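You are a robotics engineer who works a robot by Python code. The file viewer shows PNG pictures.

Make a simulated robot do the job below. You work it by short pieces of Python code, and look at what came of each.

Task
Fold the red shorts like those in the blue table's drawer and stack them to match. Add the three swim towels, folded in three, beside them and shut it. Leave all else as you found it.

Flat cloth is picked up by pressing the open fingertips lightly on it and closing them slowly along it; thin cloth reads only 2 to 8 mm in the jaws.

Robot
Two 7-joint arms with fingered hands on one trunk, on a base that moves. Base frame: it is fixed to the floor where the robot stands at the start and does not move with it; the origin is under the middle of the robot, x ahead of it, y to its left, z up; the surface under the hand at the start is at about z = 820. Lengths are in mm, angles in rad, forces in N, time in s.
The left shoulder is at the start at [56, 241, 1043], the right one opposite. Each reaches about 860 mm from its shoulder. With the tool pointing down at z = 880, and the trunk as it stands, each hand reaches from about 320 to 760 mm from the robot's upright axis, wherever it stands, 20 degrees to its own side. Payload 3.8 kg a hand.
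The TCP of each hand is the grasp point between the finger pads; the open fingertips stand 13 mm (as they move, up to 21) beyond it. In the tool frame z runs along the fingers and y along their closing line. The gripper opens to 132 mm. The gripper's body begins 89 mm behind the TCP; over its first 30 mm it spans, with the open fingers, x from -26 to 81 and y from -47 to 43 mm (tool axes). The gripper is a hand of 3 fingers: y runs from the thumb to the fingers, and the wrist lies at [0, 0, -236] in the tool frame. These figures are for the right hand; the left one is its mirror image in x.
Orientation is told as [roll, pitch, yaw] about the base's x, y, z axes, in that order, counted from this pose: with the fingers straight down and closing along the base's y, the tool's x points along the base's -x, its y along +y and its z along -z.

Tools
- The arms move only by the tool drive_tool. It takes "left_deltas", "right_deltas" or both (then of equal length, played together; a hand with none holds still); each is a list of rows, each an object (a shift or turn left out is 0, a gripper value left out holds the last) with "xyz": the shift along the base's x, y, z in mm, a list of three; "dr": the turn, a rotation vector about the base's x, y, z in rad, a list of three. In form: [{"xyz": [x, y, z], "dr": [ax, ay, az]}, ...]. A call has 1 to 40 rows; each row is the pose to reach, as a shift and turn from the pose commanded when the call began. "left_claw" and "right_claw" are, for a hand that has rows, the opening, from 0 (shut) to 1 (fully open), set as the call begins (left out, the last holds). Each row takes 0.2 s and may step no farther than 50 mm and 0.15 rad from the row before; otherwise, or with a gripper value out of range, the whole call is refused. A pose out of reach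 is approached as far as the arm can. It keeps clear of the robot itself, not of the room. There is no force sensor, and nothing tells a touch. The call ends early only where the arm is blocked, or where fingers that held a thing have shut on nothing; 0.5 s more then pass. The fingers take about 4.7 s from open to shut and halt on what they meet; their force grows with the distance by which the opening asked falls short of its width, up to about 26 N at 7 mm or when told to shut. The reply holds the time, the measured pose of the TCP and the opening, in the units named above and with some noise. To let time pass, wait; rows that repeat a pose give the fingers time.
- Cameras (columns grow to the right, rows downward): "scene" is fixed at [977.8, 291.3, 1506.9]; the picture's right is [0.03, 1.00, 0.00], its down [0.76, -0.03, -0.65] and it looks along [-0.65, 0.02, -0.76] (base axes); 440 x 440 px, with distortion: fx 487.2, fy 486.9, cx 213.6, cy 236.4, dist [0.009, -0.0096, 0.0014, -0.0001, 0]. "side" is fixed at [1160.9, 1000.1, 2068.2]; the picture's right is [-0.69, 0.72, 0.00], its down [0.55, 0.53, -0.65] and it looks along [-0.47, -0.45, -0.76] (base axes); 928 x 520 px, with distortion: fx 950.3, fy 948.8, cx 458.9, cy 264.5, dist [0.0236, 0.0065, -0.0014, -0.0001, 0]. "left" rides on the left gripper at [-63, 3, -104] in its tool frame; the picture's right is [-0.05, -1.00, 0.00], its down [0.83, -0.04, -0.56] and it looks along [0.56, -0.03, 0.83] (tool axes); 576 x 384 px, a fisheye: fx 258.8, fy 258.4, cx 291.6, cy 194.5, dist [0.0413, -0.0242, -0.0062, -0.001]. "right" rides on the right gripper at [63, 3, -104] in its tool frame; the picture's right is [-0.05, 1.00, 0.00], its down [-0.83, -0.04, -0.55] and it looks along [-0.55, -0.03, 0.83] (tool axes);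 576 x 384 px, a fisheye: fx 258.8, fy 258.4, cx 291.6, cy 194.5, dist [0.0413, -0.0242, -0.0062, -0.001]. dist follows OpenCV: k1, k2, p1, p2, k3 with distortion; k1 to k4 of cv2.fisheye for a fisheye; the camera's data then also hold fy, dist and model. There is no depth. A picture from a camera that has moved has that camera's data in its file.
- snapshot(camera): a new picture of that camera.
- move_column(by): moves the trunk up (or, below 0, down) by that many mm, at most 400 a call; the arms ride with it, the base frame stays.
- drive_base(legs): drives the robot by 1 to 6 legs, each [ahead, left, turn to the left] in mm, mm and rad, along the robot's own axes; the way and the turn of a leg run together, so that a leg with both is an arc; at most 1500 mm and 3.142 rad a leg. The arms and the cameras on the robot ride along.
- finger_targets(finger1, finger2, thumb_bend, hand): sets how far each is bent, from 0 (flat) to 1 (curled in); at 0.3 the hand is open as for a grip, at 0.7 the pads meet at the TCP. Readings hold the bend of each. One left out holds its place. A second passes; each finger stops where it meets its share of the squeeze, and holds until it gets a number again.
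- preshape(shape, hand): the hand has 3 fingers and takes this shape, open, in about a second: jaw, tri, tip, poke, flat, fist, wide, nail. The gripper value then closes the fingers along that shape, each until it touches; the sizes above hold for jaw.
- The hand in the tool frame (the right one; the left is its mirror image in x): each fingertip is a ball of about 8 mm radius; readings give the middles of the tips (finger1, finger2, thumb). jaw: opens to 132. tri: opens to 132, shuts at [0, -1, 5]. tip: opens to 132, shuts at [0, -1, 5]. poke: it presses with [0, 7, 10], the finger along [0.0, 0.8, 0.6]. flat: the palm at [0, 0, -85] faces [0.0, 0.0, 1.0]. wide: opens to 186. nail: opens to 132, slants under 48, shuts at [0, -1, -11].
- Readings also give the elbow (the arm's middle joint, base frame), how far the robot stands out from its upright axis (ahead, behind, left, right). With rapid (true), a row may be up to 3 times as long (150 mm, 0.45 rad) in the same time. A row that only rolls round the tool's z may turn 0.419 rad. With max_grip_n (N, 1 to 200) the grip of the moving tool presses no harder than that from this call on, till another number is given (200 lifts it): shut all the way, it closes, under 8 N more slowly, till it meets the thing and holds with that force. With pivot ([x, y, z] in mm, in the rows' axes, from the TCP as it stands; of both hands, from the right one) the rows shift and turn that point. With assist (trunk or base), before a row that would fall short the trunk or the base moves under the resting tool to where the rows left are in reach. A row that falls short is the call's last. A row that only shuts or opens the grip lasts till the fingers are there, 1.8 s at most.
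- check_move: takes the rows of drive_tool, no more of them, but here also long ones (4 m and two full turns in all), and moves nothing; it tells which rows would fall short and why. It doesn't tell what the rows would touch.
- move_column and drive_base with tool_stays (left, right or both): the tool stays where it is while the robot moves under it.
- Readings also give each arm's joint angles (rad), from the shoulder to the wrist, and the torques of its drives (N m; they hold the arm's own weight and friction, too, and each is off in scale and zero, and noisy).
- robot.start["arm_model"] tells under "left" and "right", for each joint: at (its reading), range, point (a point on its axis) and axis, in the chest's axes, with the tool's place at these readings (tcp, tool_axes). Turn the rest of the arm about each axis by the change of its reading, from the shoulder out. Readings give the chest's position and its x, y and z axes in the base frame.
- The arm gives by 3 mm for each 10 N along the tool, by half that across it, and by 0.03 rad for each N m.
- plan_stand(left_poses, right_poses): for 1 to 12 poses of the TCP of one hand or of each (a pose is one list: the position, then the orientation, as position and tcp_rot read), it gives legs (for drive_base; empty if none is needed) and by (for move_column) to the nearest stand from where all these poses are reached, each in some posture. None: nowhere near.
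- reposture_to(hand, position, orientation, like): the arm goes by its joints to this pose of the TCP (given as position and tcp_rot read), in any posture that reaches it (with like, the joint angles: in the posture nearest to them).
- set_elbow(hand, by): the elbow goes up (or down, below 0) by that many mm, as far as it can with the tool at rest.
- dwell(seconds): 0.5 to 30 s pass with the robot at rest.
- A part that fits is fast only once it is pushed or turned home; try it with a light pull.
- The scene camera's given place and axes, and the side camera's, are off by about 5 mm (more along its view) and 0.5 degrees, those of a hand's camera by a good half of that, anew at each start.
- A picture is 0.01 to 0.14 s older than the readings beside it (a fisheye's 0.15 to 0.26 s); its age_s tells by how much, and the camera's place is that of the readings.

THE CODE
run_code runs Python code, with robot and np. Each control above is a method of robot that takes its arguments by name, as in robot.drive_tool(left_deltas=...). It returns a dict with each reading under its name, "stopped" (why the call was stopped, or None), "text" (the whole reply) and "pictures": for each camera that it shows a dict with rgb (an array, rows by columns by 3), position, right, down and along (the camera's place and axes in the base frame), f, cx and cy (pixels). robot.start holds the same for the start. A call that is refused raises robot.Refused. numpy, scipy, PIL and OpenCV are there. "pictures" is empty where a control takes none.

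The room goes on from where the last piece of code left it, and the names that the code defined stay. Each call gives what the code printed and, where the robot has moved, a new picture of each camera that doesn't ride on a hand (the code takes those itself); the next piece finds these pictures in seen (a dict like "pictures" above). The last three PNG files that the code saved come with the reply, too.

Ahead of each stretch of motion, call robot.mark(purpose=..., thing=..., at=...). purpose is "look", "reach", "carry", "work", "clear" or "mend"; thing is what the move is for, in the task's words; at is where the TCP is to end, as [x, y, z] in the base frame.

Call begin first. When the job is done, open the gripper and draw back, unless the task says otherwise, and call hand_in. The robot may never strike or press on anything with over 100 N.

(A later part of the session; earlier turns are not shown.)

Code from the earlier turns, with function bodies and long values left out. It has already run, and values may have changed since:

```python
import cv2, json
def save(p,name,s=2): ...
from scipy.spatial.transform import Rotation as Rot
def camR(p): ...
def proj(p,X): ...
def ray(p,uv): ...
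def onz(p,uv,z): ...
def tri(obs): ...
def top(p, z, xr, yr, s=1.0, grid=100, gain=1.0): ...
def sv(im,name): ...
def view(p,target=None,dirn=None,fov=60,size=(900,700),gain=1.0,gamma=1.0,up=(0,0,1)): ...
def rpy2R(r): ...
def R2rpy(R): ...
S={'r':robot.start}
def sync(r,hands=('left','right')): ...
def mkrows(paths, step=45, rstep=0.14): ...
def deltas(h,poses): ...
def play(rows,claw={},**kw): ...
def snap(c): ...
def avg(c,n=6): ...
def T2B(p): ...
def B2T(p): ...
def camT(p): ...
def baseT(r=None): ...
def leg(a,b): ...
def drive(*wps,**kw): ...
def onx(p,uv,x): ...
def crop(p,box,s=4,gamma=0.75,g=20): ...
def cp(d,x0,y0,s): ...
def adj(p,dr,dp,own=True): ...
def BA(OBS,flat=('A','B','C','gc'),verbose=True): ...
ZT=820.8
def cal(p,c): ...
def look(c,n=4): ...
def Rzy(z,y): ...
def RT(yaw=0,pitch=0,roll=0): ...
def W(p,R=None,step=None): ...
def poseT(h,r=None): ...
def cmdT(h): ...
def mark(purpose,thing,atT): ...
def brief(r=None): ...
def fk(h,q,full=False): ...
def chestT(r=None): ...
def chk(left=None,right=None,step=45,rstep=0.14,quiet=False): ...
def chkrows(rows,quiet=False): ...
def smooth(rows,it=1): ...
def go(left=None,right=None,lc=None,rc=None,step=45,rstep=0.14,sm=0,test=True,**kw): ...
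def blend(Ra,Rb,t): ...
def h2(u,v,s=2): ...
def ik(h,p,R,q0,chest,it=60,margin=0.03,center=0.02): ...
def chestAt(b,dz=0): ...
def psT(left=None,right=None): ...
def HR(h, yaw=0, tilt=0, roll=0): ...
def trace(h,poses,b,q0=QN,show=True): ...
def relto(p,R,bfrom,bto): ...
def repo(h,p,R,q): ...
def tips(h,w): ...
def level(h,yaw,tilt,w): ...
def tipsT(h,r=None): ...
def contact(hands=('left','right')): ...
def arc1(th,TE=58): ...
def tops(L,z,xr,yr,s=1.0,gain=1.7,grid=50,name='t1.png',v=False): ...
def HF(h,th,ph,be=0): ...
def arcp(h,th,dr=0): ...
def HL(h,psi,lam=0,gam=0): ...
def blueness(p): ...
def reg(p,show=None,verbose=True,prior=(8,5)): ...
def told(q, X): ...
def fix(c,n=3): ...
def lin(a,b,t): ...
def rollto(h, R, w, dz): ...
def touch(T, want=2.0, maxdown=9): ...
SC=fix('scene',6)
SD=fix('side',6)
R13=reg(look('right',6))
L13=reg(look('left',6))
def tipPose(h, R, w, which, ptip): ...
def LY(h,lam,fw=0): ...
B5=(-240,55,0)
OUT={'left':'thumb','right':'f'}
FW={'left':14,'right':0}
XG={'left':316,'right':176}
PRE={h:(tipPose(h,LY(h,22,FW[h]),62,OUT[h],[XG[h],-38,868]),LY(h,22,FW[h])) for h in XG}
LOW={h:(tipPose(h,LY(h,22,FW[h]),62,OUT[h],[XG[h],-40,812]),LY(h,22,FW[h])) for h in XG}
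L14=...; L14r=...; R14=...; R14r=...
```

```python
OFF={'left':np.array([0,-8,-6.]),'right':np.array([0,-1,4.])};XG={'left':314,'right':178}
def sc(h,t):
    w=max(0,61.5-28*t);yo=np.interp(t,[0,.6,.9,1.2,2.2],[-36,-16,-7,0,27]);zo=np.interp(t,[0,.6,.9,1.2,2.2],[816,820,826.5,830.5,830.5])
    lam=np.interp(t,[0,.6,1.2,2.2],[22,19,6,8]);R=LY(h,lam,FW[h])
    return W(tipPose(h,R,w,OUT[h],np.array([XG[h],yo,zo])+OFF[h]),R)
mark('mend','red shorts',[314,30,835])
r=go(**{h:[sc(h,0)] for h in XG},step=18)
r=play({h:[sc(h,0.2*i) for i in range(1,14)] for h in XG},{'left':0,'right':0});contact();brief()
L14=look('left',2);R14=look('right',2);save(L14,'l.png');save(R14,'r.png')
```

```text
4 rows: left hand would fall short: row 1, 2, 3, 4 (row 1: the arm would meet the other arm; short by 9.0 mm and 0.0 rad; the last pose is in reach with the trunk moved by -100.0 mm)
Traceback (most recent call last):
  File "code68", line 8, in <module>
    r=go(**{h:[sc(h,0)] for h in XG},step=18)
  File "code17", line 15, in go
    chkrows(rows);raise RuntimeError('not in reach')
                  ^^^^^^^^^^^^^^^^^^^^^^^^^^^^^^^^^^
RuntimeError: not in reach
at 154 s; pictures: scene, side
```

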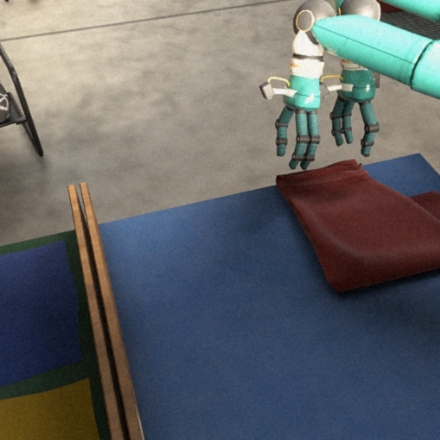

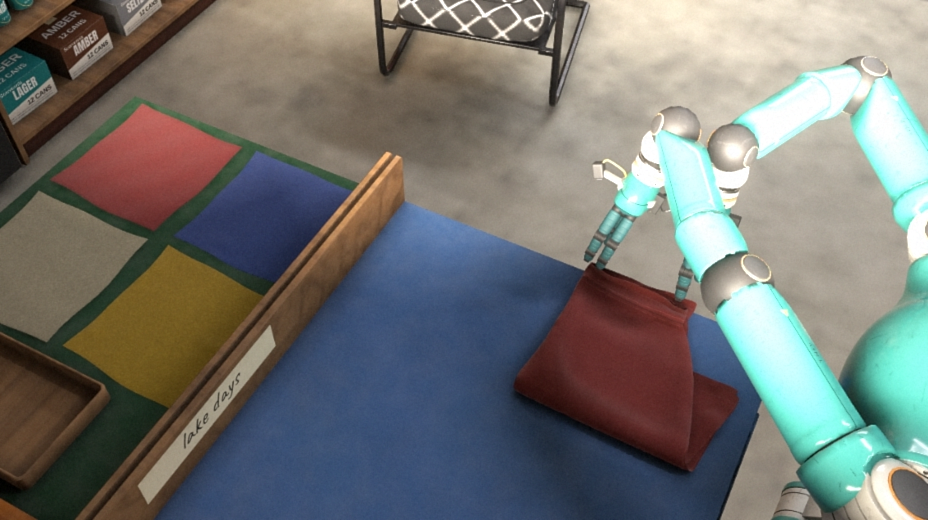

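```python
FW={'left':13,'right':9};XG={'left':316,'right':177}
r=go(**{h:[sc(h,0)] for h in XG},step=18)
rows={h:[sc(h,0.2*i) for i in range(1,14)] for h in XG}
if chkrows(rows):
    r=play(rows,{'left':0,'right':0});contact();brief()
L14=look('left',2);R14=look('right',2);save(L14,'l.png');save(R14,'r.png')
```

```text
13 rows: every row is in reach
left err [-0.1 -2.4  2.2] rot [-0.005 -0.    -0.002] tipz [822.5 819.2 818.3] tips [[-12.4, 6.1, 5.1], [11.9, 10.1, 3.4], [0.2, -10.4, 4.2]] w 2.5 tau [14.31, 4.87, 4.28, -0.87, -0.35, 0.02, 0.04]
right err [ 0.1 -5.2  1.2] rot [-0.015  0.003 -0.004] tipz [828.5 821.8 832.1] tips [[12.3, 13.8, 5.4], [-11.9, 30.8, 6.3], [0.1, 0.7, 1.5]] w 8.1 tau [8.61, 0.52, 8.2, 0.57, 0.36, -3.22, 0.13]
t 158.5 stopped None baseT [-2.50128e+02  1.36848e+02 -4.00000e-03] trunk [-344.0, 138.0] out [620.0, 280.0, 310.0, 500.0]
left [315.   25.  831.8] z [ 0.23  0.13 -0.97] y [0.   0.99 0.13] w 2.5 bend [0.71, 0.7, 0.69] q [2.218, 0.272, -1.447, 1.108, -1.674, 1.559, -0.272] elb [ 155.  274. 1080.]
right [176.3  27.1 841.6] z [ 0.15  0.12 -0.98] y [-0.   -0.99 -0.12] w 8.1 bend [0.67, 0.56, 0.7] q [1.84, 1.169, -1.112, 2.29, -1.642, 1.491, -0.009] elb [ 103. -297. 1057.]
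at 159 s; pictures: scene, side, l.png, r.png
```

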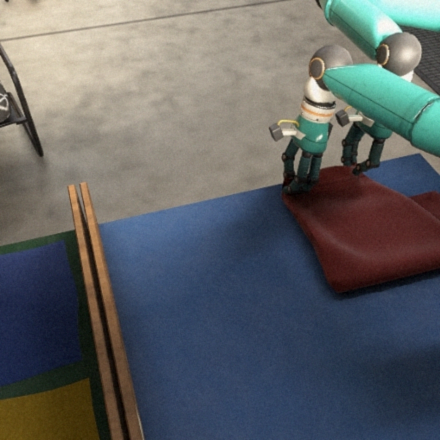

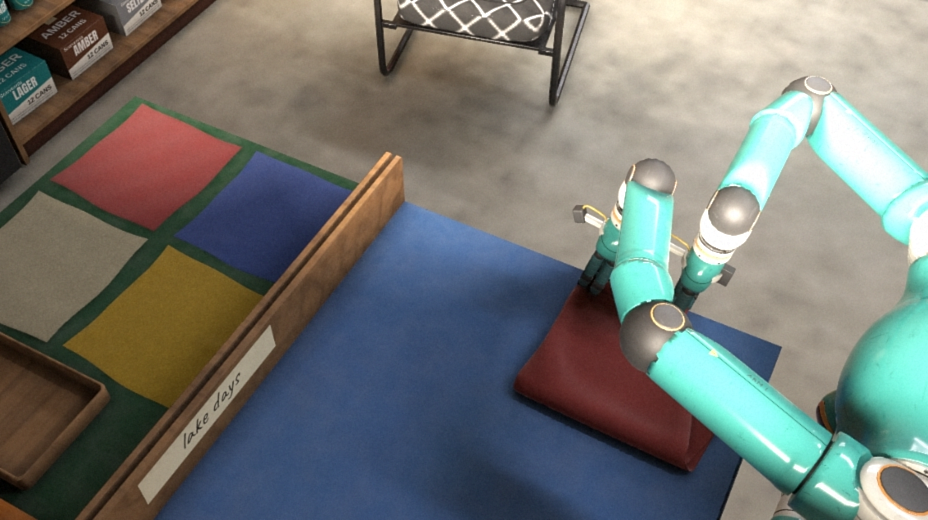

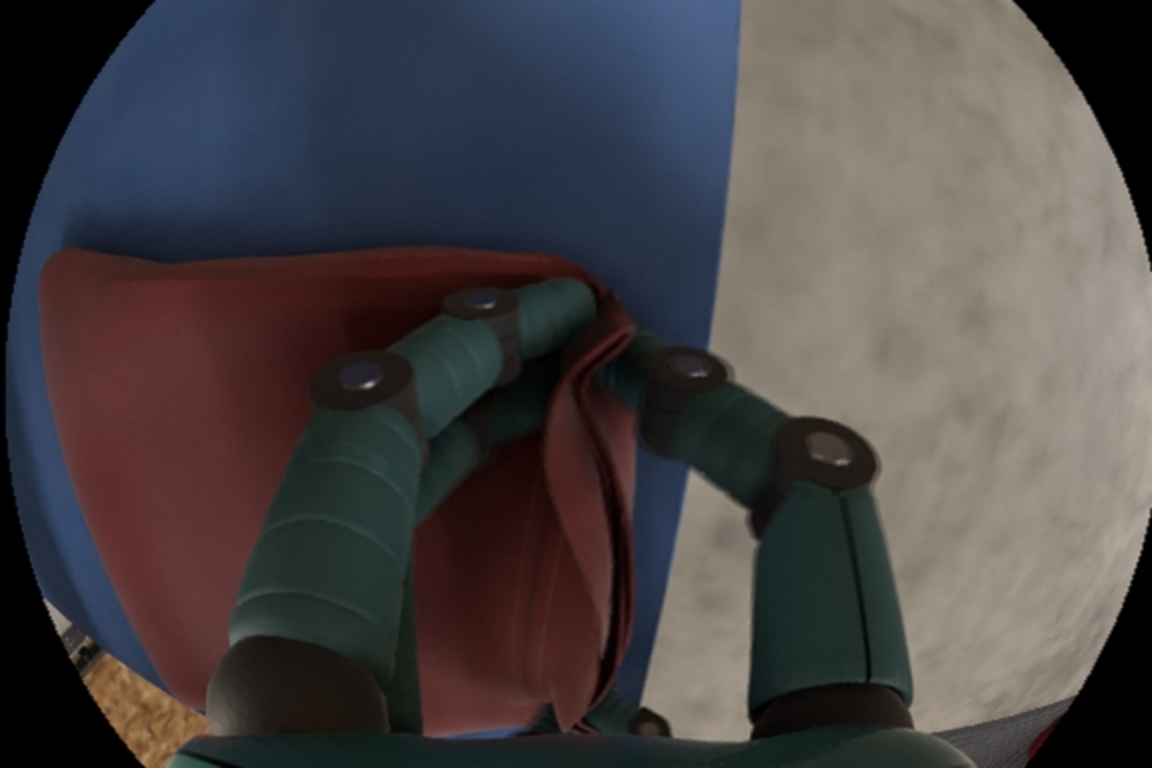

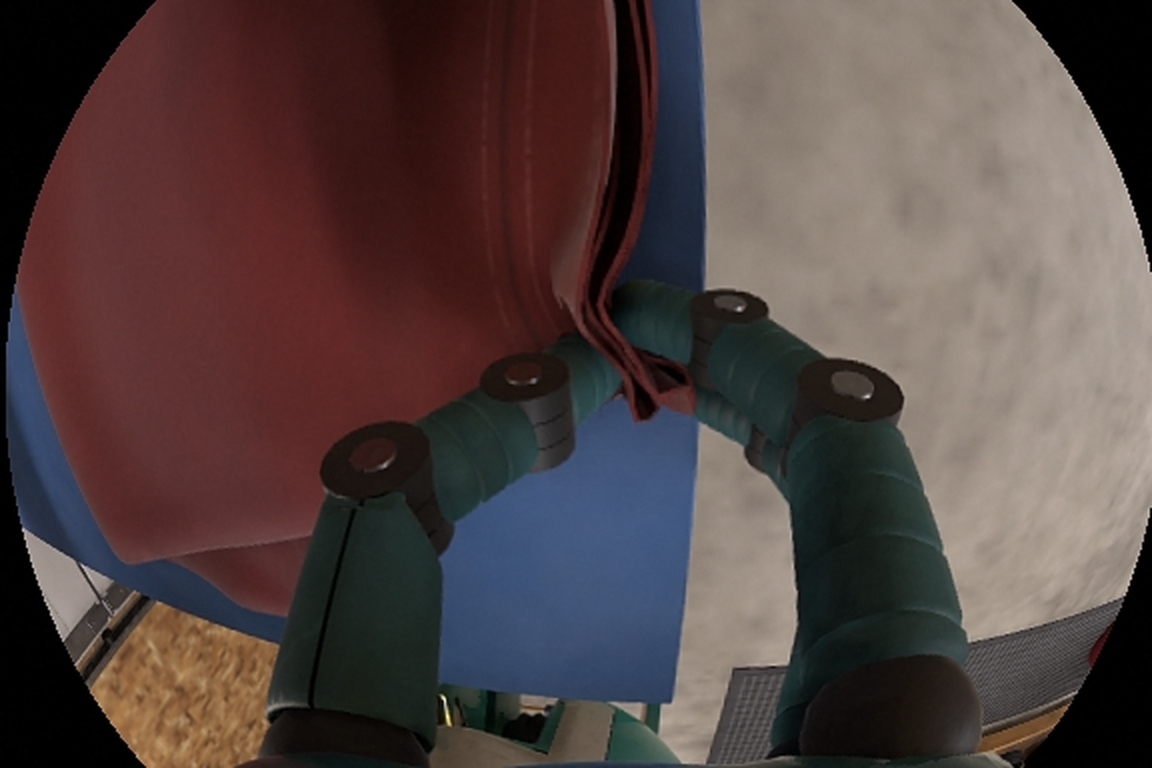

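```python
mark('carry','red shorts',[316,280,1078])
Lw=[W([316,28,850],LY('left',8,13),10),W([316,140,965],LY('left',4,13)),W([316,280,1078],LY('left',0,15))]
Rw=[W([177,33,860],LY('right',8,9),10),W([177,147,975],LY('right',8,10)),W([177,287,1088],LY('right',12,13))]
r=go(left=Lw,right=Rw,step=35);brief();contact()
L14=look('left',2);R14=look('right',2);save(L14,'l.png');save(R14,'r.png')
```

```text
t 162.5 stopped None baseT [-2.50101e+02  1.36944e+02 -2.00000e-03] trunk [-344.0, 138.0] out [620.0, 280.0, 450.0, 300.0]
left [ 316.7  279.9 1077.6] z [ 0.26  0.01 -0.97] y [0.   1.   0.01] w 2.6 bend [0.71, 0.71, 0.69] q [2.409, 1.08, -1.216, 1.532, -1.403, 1.806, -0.553] elb [ 105.  509. 1190.]
right [ 176.7  287.3 1088.4] z [ 0.22  0.2  -0.95] y [ 0.   -0.98 -0.2 ] w 3.2 bend [0.67, 0.65, 0.7] q [2.522, 0.45, -1.037, 1.438, -1.405, 1.728, 0.073] elb [ 129.  -37. 1203.]
left err [ 0.7 -0.1 -0.4] rot [ 0.007 -0.    -0.001] tipz [1067.9 1063.6 1066.2] tips [[-12.4, 6.1, 5.1], [11.9, 8.3, 3.1], [-0.4, -8.9, 3.6]] w 2.6 tau [14.26, 2.36, 5.89, -1.42, -0.22, -0.27, 0.07]
right err [-0.3  0.3  0.4] rot [-0.004  0.     0.001] tipz [1073.6 1072.2 1078.4] tips [[11.2, 12.9, 7.0], [-11.8, 16.8, 2.3], [0.5, 1.2, 2.0]] w 3.2 tau [10.68, 5.38, 7.56, -1.34, -0.46, -0.35, 0.03]
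at 163 s; pictures: scene, side, l.png, r.png
```

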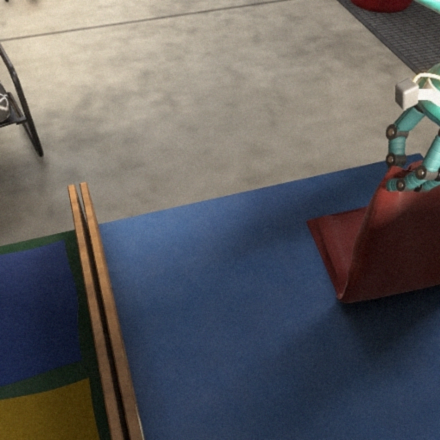

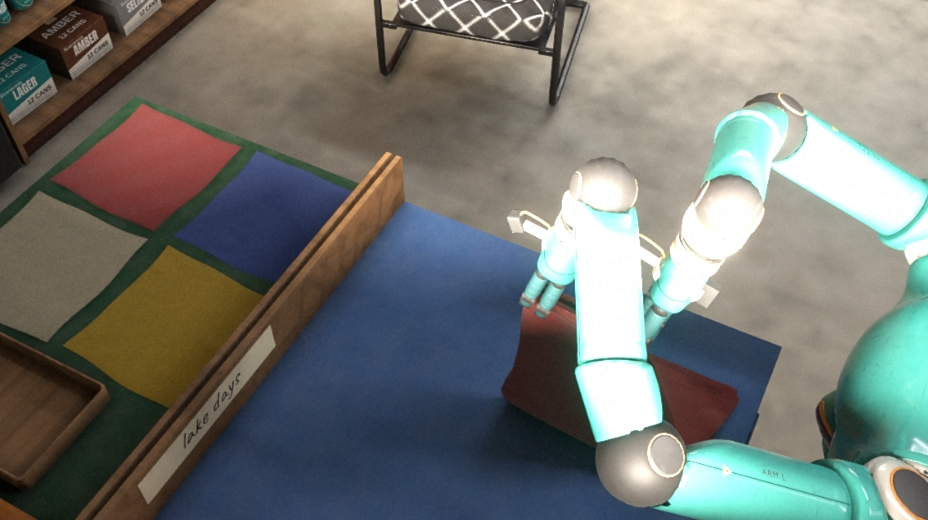

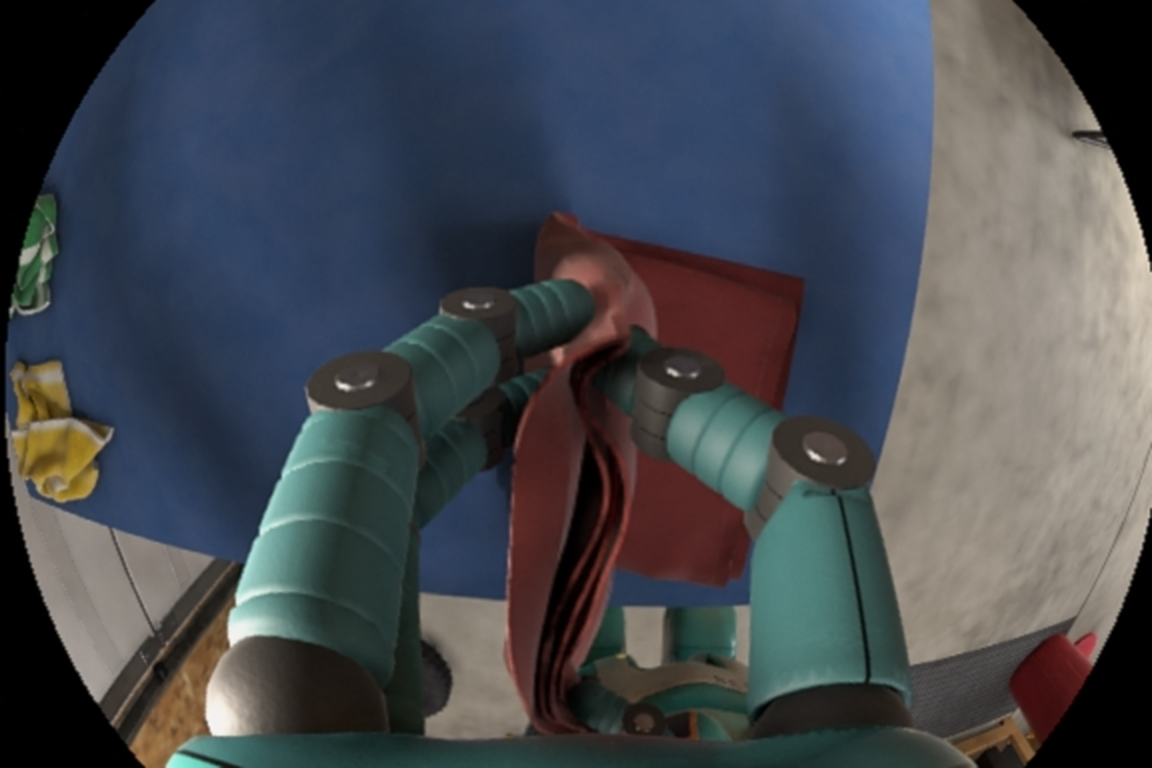

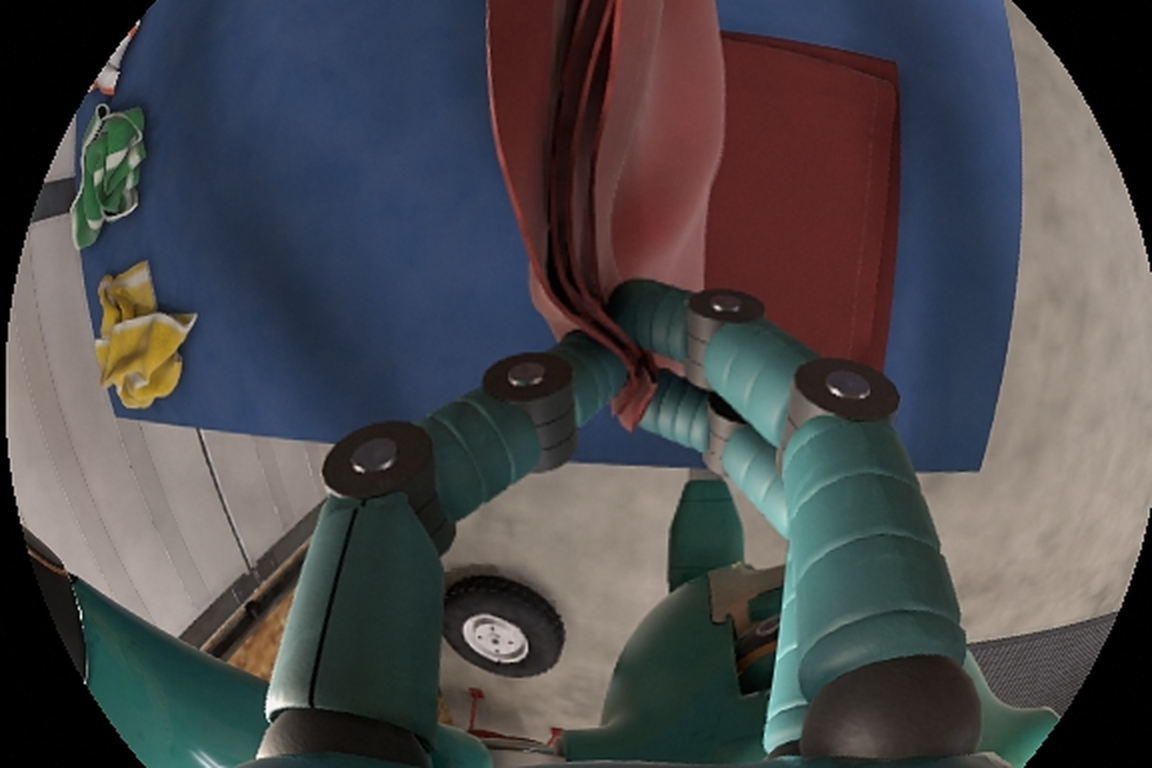

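```python
b=baseT();mark('carry','red shorts',[316,800,1078])
r=drive((b[0],b[1]+525,b[2]));brief()
L15=reg(look('left',3));R15=reg(look('right',3));save(L15,'l.png');save(R15,'r.png')
tops([L15,R15],826,(-20,420),(400,900),1.6)
```

```text
legs [[-1.2, 525.0, 0.0]]
stopped None baseT [-2.50040e+02  6.56406e+02  8.00000e-03]
t 168.3 stopped None baseT [-2.50040e+02  6.56406e+02  8.00000e-03] trunk [-344.0, 138.0] out [620.0, 280.0, 450.0, 300.0]
left [ 314.4  802.2 1077.5] z [ 0.26 -0.   -0.97] y [-0.  1. -0.] w 2.6 bend [0.71, 0.71, 0.69] q [2.405, 1.082, -1.213, 1.532, -1.398, 1.803, -0.552] elb [ 101. 1032. 1190.]
right [ 174.7  808.8 1087.5] z [ 0.22  0.2  -0.95] y [ 0.01 -0.98 -0.21] w 3.1 bend [0.67, 0.65, 0.7] q [2.519, 0.45, -1.038, 1.442, -1.405, 1.726, 0.075] elb [ 128.  484. 1203.]
reg n 110 rms 0.06 rot [-2.1  6.4 -9.3] shift [-5.   5.3  6.9]
reg n 81 rms 0.07 rot [11.5 -0.6  4.4] shift [-4.1 -2.3  0.3]
at 168 s; pictures: scene, side, l.png, r.png, t1.png
```

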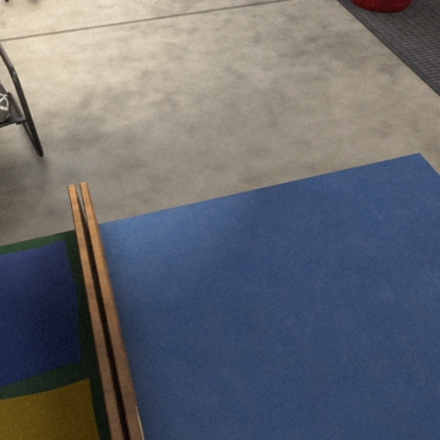

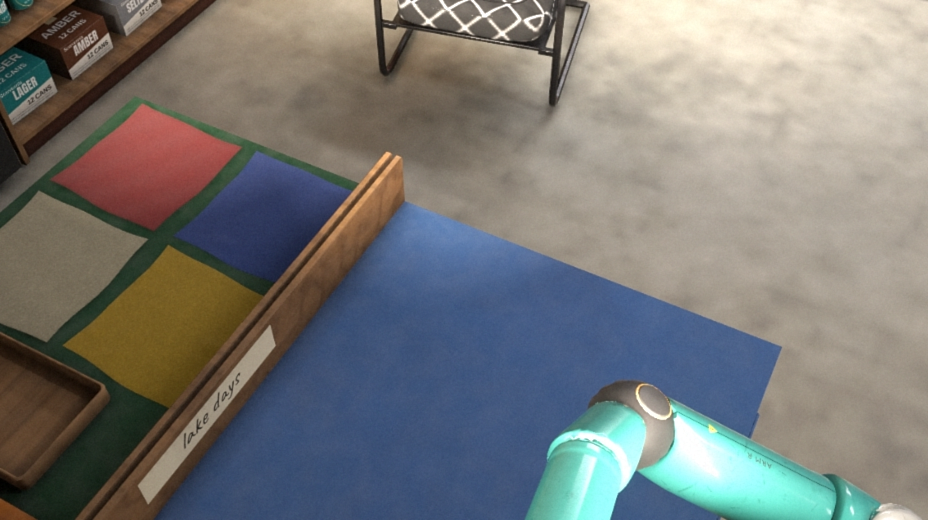

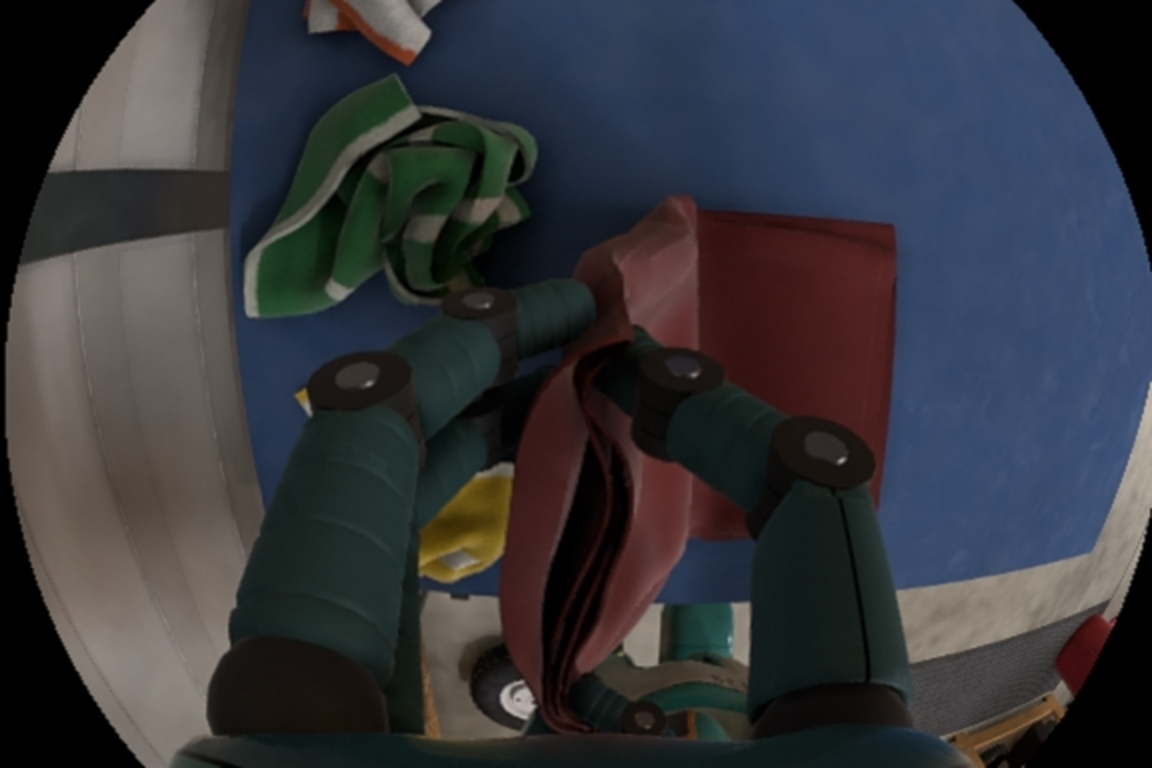

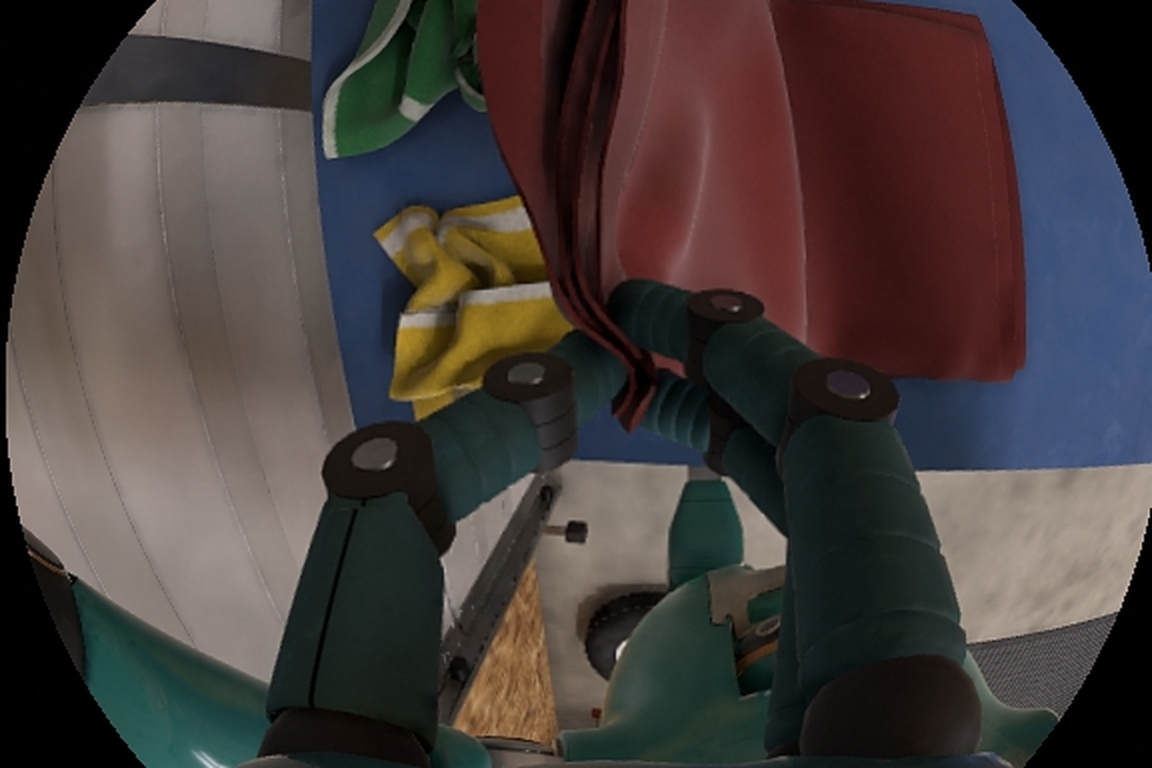

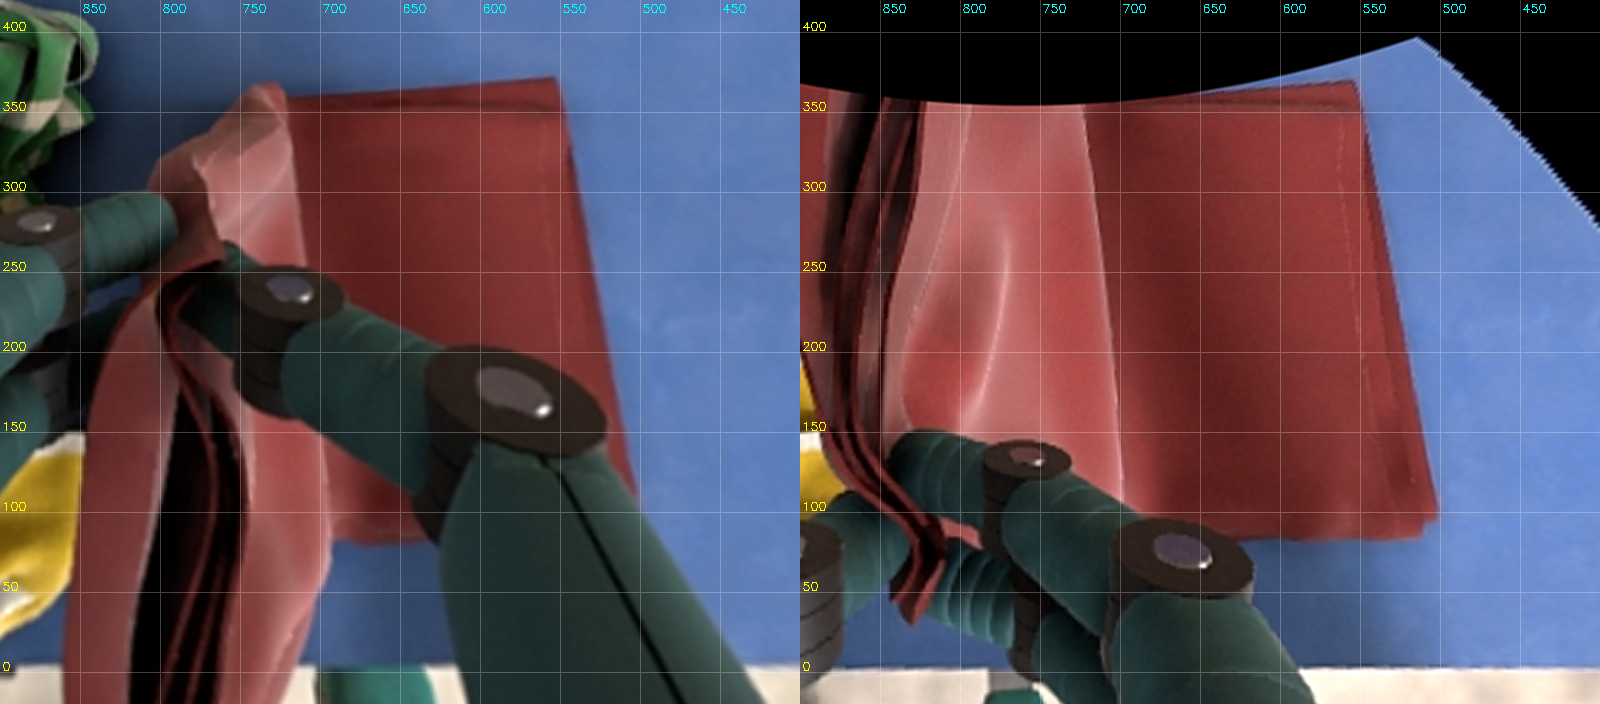

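```python
RM=Rot.from_euler('z',9.76,degrees=True).as_matrix()
def M2(p): return np.array([95,502,0])+RM@(np.array(p,float)-[38,112.5,0])
OFF={'left':np.array([3,-6,-6.]),'right':np.array([3,0,4.])}
def wp(h,y,z,lam,fw=None): return W(M2([XG[h],y,z])+OFF[h],RM@LY(h,lam,FW[h] if fw is None else fw))
Lw=[wp('left',345,1056,0,15),wp('left',310,1045,0,15),wp('left',200,945,6),wp('left',104,856,12,15)]
Rw=[wp('right',345,1056,10,13),wp('right',310,1045,10,13),wp('right',200,945,14),wp('right',104,856,22,11)]
mark('work','red shorts',M2([316,104,856]))
if chk(left=Lw+[wp('left',88,842,12,15)],right=Rw+[wp('right',88,842,22,11)],step=28):
    r=go(left=Lw,right=Rw,step=28);brief()
    L15=look('left',3);R15=look('right',3);save(L15,'l.png');save(R15,'r.png')
    tops([L15,R15],832,(-20,460),(400,850),1.6)
```

```text
17 rows: left hand would fall short: row 16, 17 (row 16: the arm is stretched; short by 10.0 mm and 0.0 rad; no clear posture reaches the last pose from here; it does with the base 100.0 mm ahead and 0.0 to the left; it does with the tool turned by [-0.192, 0.471, -0.14] rad about the base axes)
at 168 s; pictures: scene, side
```

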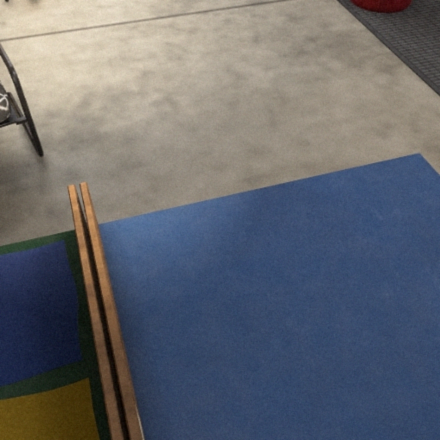

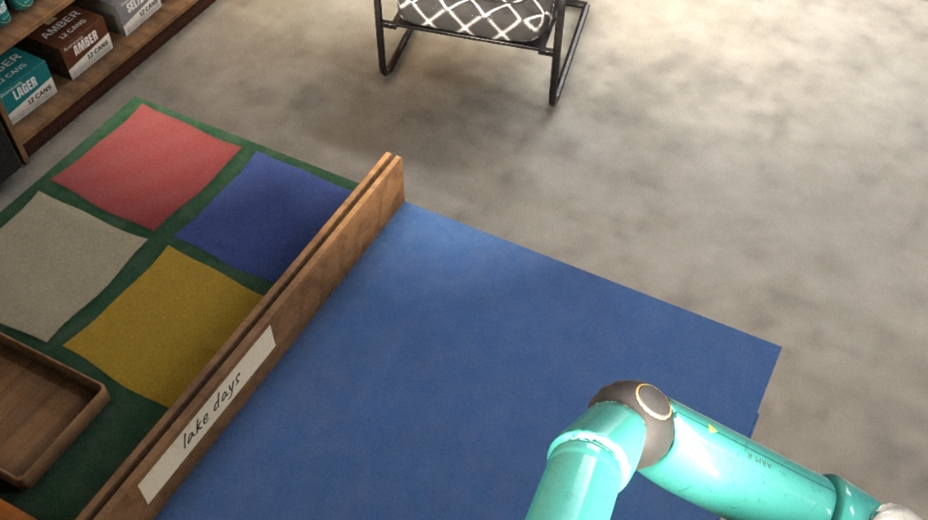

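```python
Lw=[wp('left',345,1056,0,15),wp('left',310,1045,0,16),wp('left',200,945,3,18),wp('left',104,856,7,20)]
Rw=[wp('right',345,1056,10,13),wp('right',310,1045,10,14),wp('right',200,945,14,15),wp('right',104,856,22,16)]
if chk(left=Lw+[wp('left',88,842,7,20),wp('left',60,875,3,22)],right=Rw+[wp('right',88,842,22,16),wp('right',60,875,22,18)],step=28):
    r=go(left=Lw,right=Rw,step=28);brief()
    L15=look('left',3);R15=look('right',3);save(L15,'l.png');save(R15,'r.png')
    tops([L15,R15],832,(-20,460),(400,850),1.6)
```

```text
19 rows: every row is in reach
t 172.0 stopped None baseT [-2.50110e+02  6.56529e+02  8.00000e-03] trunk [-344.0, 138.0] out [670.0, 280.0, 310.0, 560.0]
left [373.  535.7 849.6] z [ 0.32  0.17 -0.93] y [-0.17  0.98  0.12] w 2.6 bend [0.71, 0.71, 0.69] q [2.262, 0.098, -1.475, 0.709, -1.735, 1.525, -0.328] elb [ 131.  743. 1079.]
right [236.4 517.6 859.7] z [ 0.21  0.4  -0.89] y [ 0.15 -0.91 -0.38] w 3.1 bend [0.67, 0.66, 0.7] q [1.607, 1.408, -0.93, 2.166, -1.539, 1.157, -0.52] elb [  40.  163. 1051.]
at 172 s; pictures: scene, side, l.png, r.png, t1.png
```

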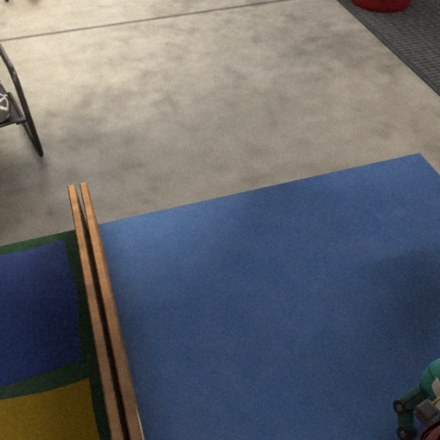

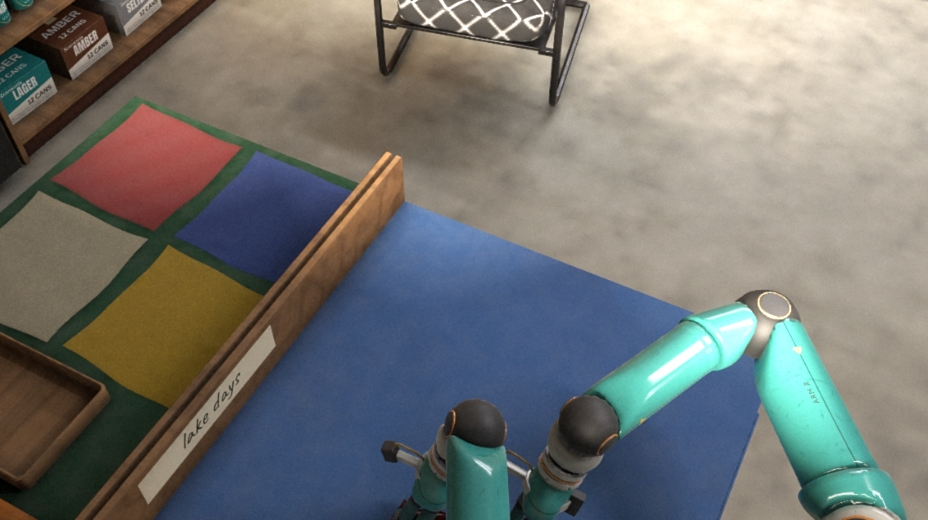

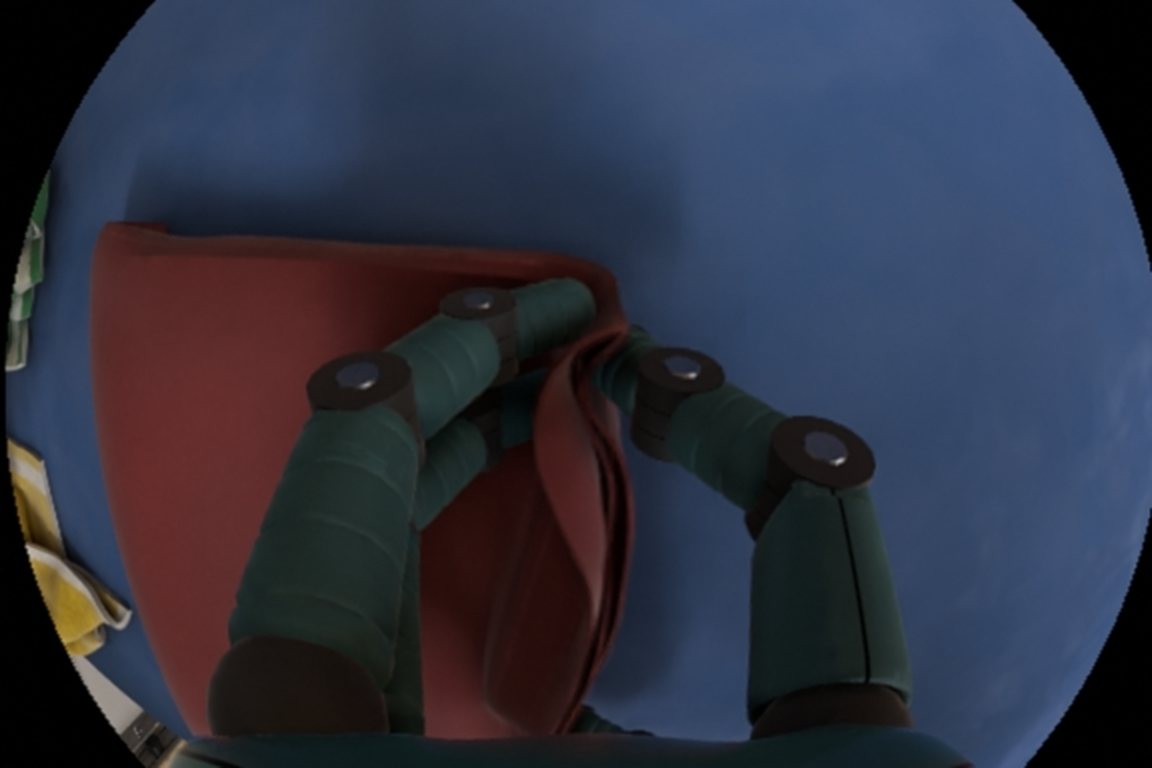

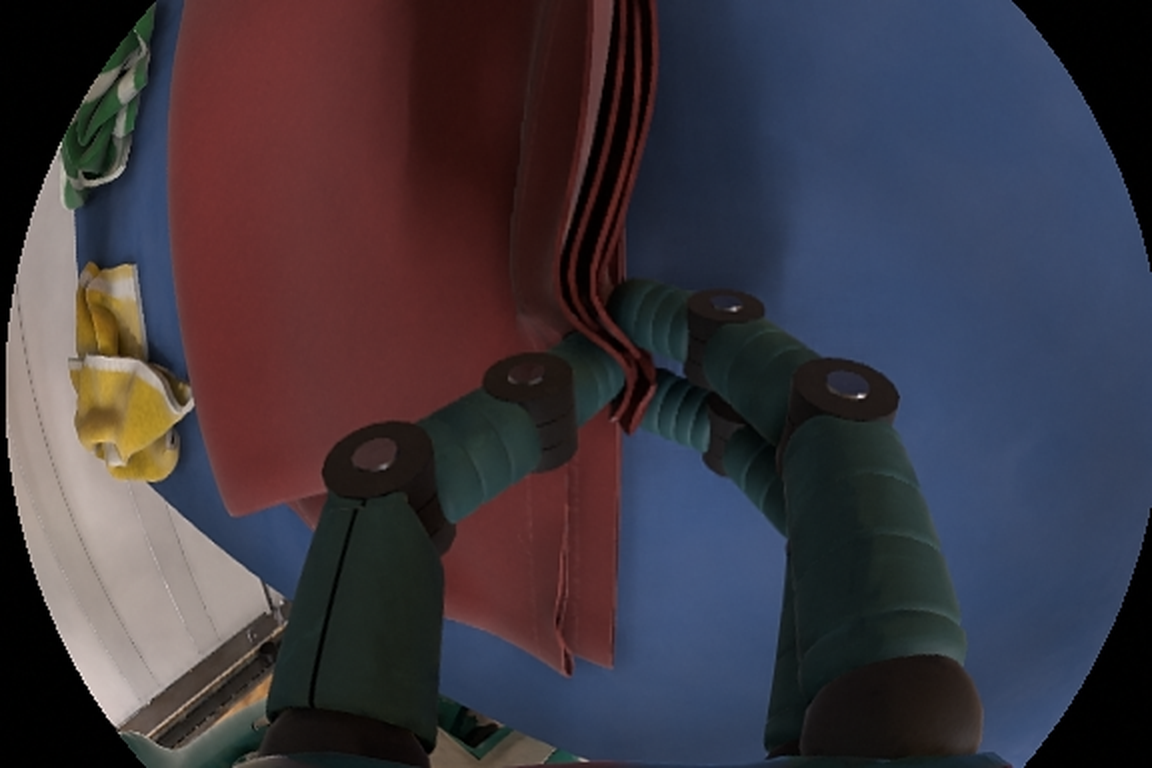

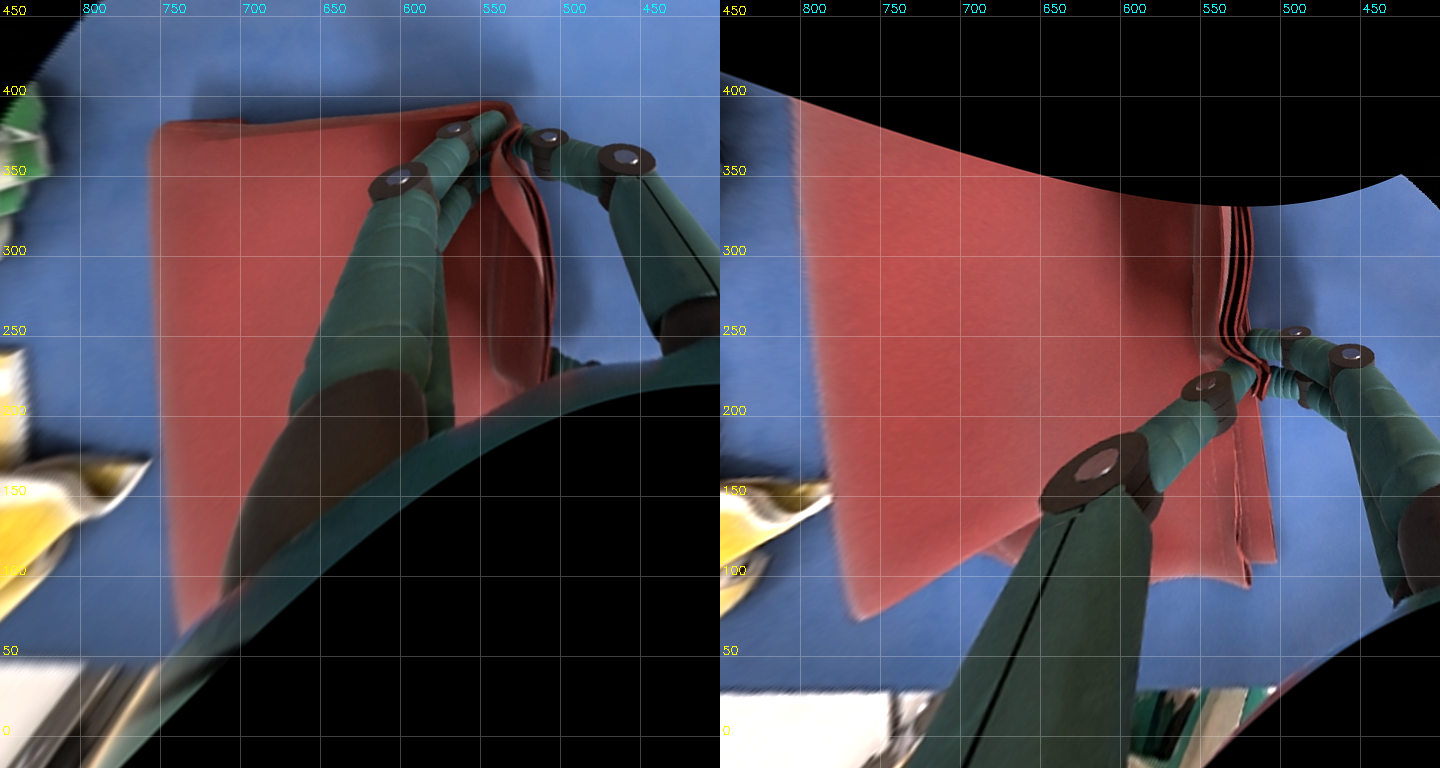

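```python
import inspect, time
brief()
```

```text
t 172.0 stopped None baseT [-2.50110e+02  6.56529e+02  8.00000e-03] trunk [-344.0, 138.0] out [670.0, 280.0, 310.0, 560.0]
left [373.  535.7 849.6] z [ 0.32  0.17 -0.93] y [-0.17  0.98  0.12] w 2.6 bend [0.71, 0.71, 0.69] q [2.262, 0.098, -1.475, 0.709, -1.735, 1.525, -0.328] elb [ 131.  743. 1079.]
right [236.4 517.6 859.7] z [ 0.21  0.4  -0.89] y [ 0.15 -0.91 -0.38] w 3.1 bend [0.67, 0.66, 0.7] q [1.607, 1.408, -0.93, 2.166, -1.539, 1.157, -0.52] elb [  40.  163. 1051.]
at 172 s; pictures: none, as the robot has not moved
```

```python
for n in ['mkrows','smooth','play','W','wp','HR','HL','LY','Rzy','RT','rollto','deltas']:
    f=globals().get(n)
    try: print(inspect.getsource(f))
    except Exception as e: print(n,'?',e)
print(M2,RM,OFF,XG,FW)
for h in ('left','right'):
    for a in ((88,842,7,20),(88,842,22,16),(60,875,3,22)): print(h,a,wp(h,*a))
```

```text
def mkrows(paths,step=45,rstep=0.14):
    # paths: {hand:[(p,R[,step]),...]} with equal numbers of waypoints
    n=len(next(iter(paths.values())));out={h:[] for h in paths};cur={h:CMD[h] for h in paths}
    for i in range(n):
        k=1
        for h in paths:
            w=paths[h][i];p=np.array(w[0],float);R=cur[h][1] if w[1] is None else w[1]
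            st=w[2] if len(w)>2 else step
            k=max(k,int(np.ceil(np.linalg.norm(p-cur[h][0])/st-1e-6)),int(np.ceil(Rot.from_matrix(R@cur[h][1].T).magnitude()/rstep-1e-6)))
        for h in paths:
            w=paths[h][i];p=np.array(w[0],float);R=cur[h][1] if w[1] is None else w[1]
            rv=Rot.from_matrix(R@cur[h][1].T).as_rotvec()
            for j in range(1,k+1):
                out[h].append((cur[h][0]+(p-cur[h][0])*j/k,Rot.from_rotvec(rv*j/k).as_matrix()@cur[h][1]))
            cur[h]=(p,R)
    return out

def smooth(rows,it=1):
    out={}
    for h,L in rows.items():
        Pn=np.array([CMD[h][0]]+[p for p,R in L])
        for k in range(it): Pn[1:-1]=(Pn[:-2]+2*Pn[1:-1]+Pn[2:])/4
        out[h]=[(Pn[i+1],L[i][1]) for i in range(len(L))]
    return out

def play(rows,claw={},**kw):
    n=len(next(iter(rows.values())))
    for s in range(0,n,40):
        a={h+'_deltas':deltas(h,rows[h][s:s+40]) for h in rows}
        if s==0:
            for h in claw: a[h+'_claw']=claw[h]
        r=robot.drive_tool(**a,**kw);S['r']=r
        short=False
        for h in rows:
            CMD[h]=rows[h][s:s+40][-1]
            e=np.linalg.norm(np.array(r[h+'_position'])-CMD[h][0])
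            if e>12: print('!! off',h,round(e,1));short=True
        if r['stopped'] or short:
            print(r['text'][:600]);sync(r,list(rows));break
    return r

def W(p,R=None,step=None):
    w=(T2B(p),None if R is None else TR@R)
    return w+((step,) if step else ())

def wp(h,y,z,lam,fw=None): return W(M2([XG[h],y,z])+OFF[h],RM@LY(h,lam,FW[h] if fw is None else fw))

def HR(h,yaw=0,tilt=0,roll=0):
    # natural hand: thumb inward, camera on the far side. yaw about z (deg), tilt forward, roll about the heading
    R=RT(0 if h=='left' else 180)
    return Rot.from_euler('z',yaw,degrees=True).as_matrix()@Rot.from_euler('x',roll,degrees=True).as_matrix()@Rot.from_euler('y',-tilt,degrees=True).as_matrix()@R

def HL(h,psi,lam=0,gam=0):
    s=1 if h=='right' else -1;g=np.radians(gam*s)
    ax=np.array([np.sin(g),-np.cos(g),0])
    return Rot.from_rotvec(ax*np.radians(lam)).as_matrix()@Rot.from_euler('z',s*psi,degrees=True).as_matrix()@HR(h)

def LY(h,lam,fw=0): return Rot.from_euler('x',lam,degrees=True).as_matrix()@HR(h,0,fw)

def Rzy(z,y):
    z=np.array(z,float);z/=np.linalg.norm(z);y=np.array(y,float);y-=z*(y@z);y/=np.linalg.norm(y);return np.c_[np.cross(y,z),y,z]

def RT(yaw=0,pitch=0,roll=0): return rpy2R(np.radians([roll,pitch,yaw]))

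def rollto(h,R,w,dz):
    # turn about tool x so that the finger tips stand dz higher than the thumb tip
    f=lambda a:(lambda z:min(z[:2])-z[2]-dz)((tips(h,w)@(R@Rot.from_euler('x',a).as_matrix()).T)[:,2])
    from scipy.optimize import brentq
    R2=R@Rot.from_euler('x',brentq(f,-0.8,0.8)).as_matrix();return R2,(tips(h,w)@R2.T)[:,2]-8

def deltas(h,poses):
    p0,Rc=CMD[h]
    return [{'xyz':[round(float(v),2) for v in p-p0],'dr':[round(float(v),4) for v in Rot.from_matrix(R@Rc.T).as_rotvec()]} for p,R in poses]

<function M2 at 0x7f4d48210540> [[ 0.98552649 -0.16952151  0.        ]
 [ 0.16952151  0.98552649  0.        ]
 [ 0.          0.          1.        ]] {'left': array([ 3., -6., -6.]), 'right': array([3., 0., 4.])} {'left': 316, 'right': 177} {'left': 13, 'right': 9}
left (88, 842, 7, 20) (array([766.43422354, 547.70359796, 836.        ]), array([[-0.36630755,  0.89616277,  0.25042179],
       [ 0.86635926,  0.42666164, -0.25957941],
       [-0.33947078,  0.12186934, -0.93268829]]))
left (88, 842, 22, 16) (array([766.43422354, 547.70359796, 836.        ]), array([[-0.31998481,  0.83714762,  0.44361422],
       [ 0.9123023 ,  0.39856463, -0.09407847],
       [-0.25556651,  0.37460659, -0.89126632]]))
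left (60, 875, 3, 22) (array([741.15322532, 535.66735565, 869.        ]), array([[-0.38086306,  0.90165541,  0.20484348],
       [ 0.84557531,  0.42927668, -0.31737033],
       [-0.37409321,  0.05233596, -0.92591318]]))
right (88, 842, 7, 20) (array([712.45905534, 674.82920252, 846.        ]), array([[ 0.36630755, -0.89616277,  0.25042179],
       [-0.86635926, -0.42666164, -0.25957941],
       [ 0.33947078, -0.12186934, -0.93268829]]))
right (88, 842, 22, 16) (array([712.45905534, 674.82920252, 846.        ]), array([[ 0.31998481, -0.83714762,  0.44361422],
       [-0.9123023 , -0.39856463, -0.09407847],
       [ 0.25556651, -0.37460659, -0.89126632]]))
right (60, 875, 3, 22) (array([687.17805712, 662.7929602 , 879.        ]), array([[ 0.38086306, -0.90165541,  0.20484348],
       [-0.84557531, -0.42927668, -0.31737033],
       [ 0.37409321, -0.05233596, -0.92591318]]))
at 172 s; pictures: none, as the robot has not moved
```

```python
mark('work','red shorts',[300,505,842])
r=go(left=[wp('left',88,842,7,20)],right=[wp('right',88,842,22,16)])
brief();contact()
pL=look('left');pR=look('right')
sv(np.hstack([cv2.resize(pL['rgb'],None,fx=1.5,fy=1.5),cv2.resize(pR['rgb'],None,fx=1.5,fy=1.5)]),'a.png')
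```

```text
t 173.1 stopped None baseT [-2.50083e+02  6.56625e+02  8.00000e-03] trunk [-344.0, 138.0] out [670.0, 280.0, 320.0, 570.0]
left [375.7 520.3 836.6] z [ 0.32  0.17 -0.93] y [-0.17  0.98  0.12] w 2.6 bend [0.71, 0.71, 0.69] q [2.258, -0.007, -1.478, 0.534, -1.738, 1.499, -0.394] elb [ 116.  715. 1066.]
right [239.  503.1 846.7] z [ 0.21  0.4  -0.89] y [ 0.15 -0.91 -0.37] w 3.1 bend [0.67, 0.66, 0.7] q [1.562, 1.445, -0.927, 2.159, -1.536, 1.122, -0.572] elb [  29.  155. 1049.]
left err [-0.5  1.3  0.6] rot [ 0.001 -0.002 -0.002] tipz [828.8 823.8 824.3] tips [[-12.4, 6.1, 5.1], [12.2, 8.2, 1.8], [-0.4, -8.9, 3.6]] w 2.6 tau [16.46, 4.95, 2.96, -1.14, -0.26, -0.19, 0.0]
right err [-0.1  1.6  0.7] rot [ 0.    -0.002 -0.004] tipz [830.5 827.3 835.8] tips [[11.2, 12.9, 7.0], [-11.8, 16.8, 2.3], [0.3, 1.0, 2.9]] w 3.1 tau [7.34, 5.42, 6.82, 0.58, -0.08, -0.17, -0.09]
at 173 s; pictures: scene, side, a.png
```

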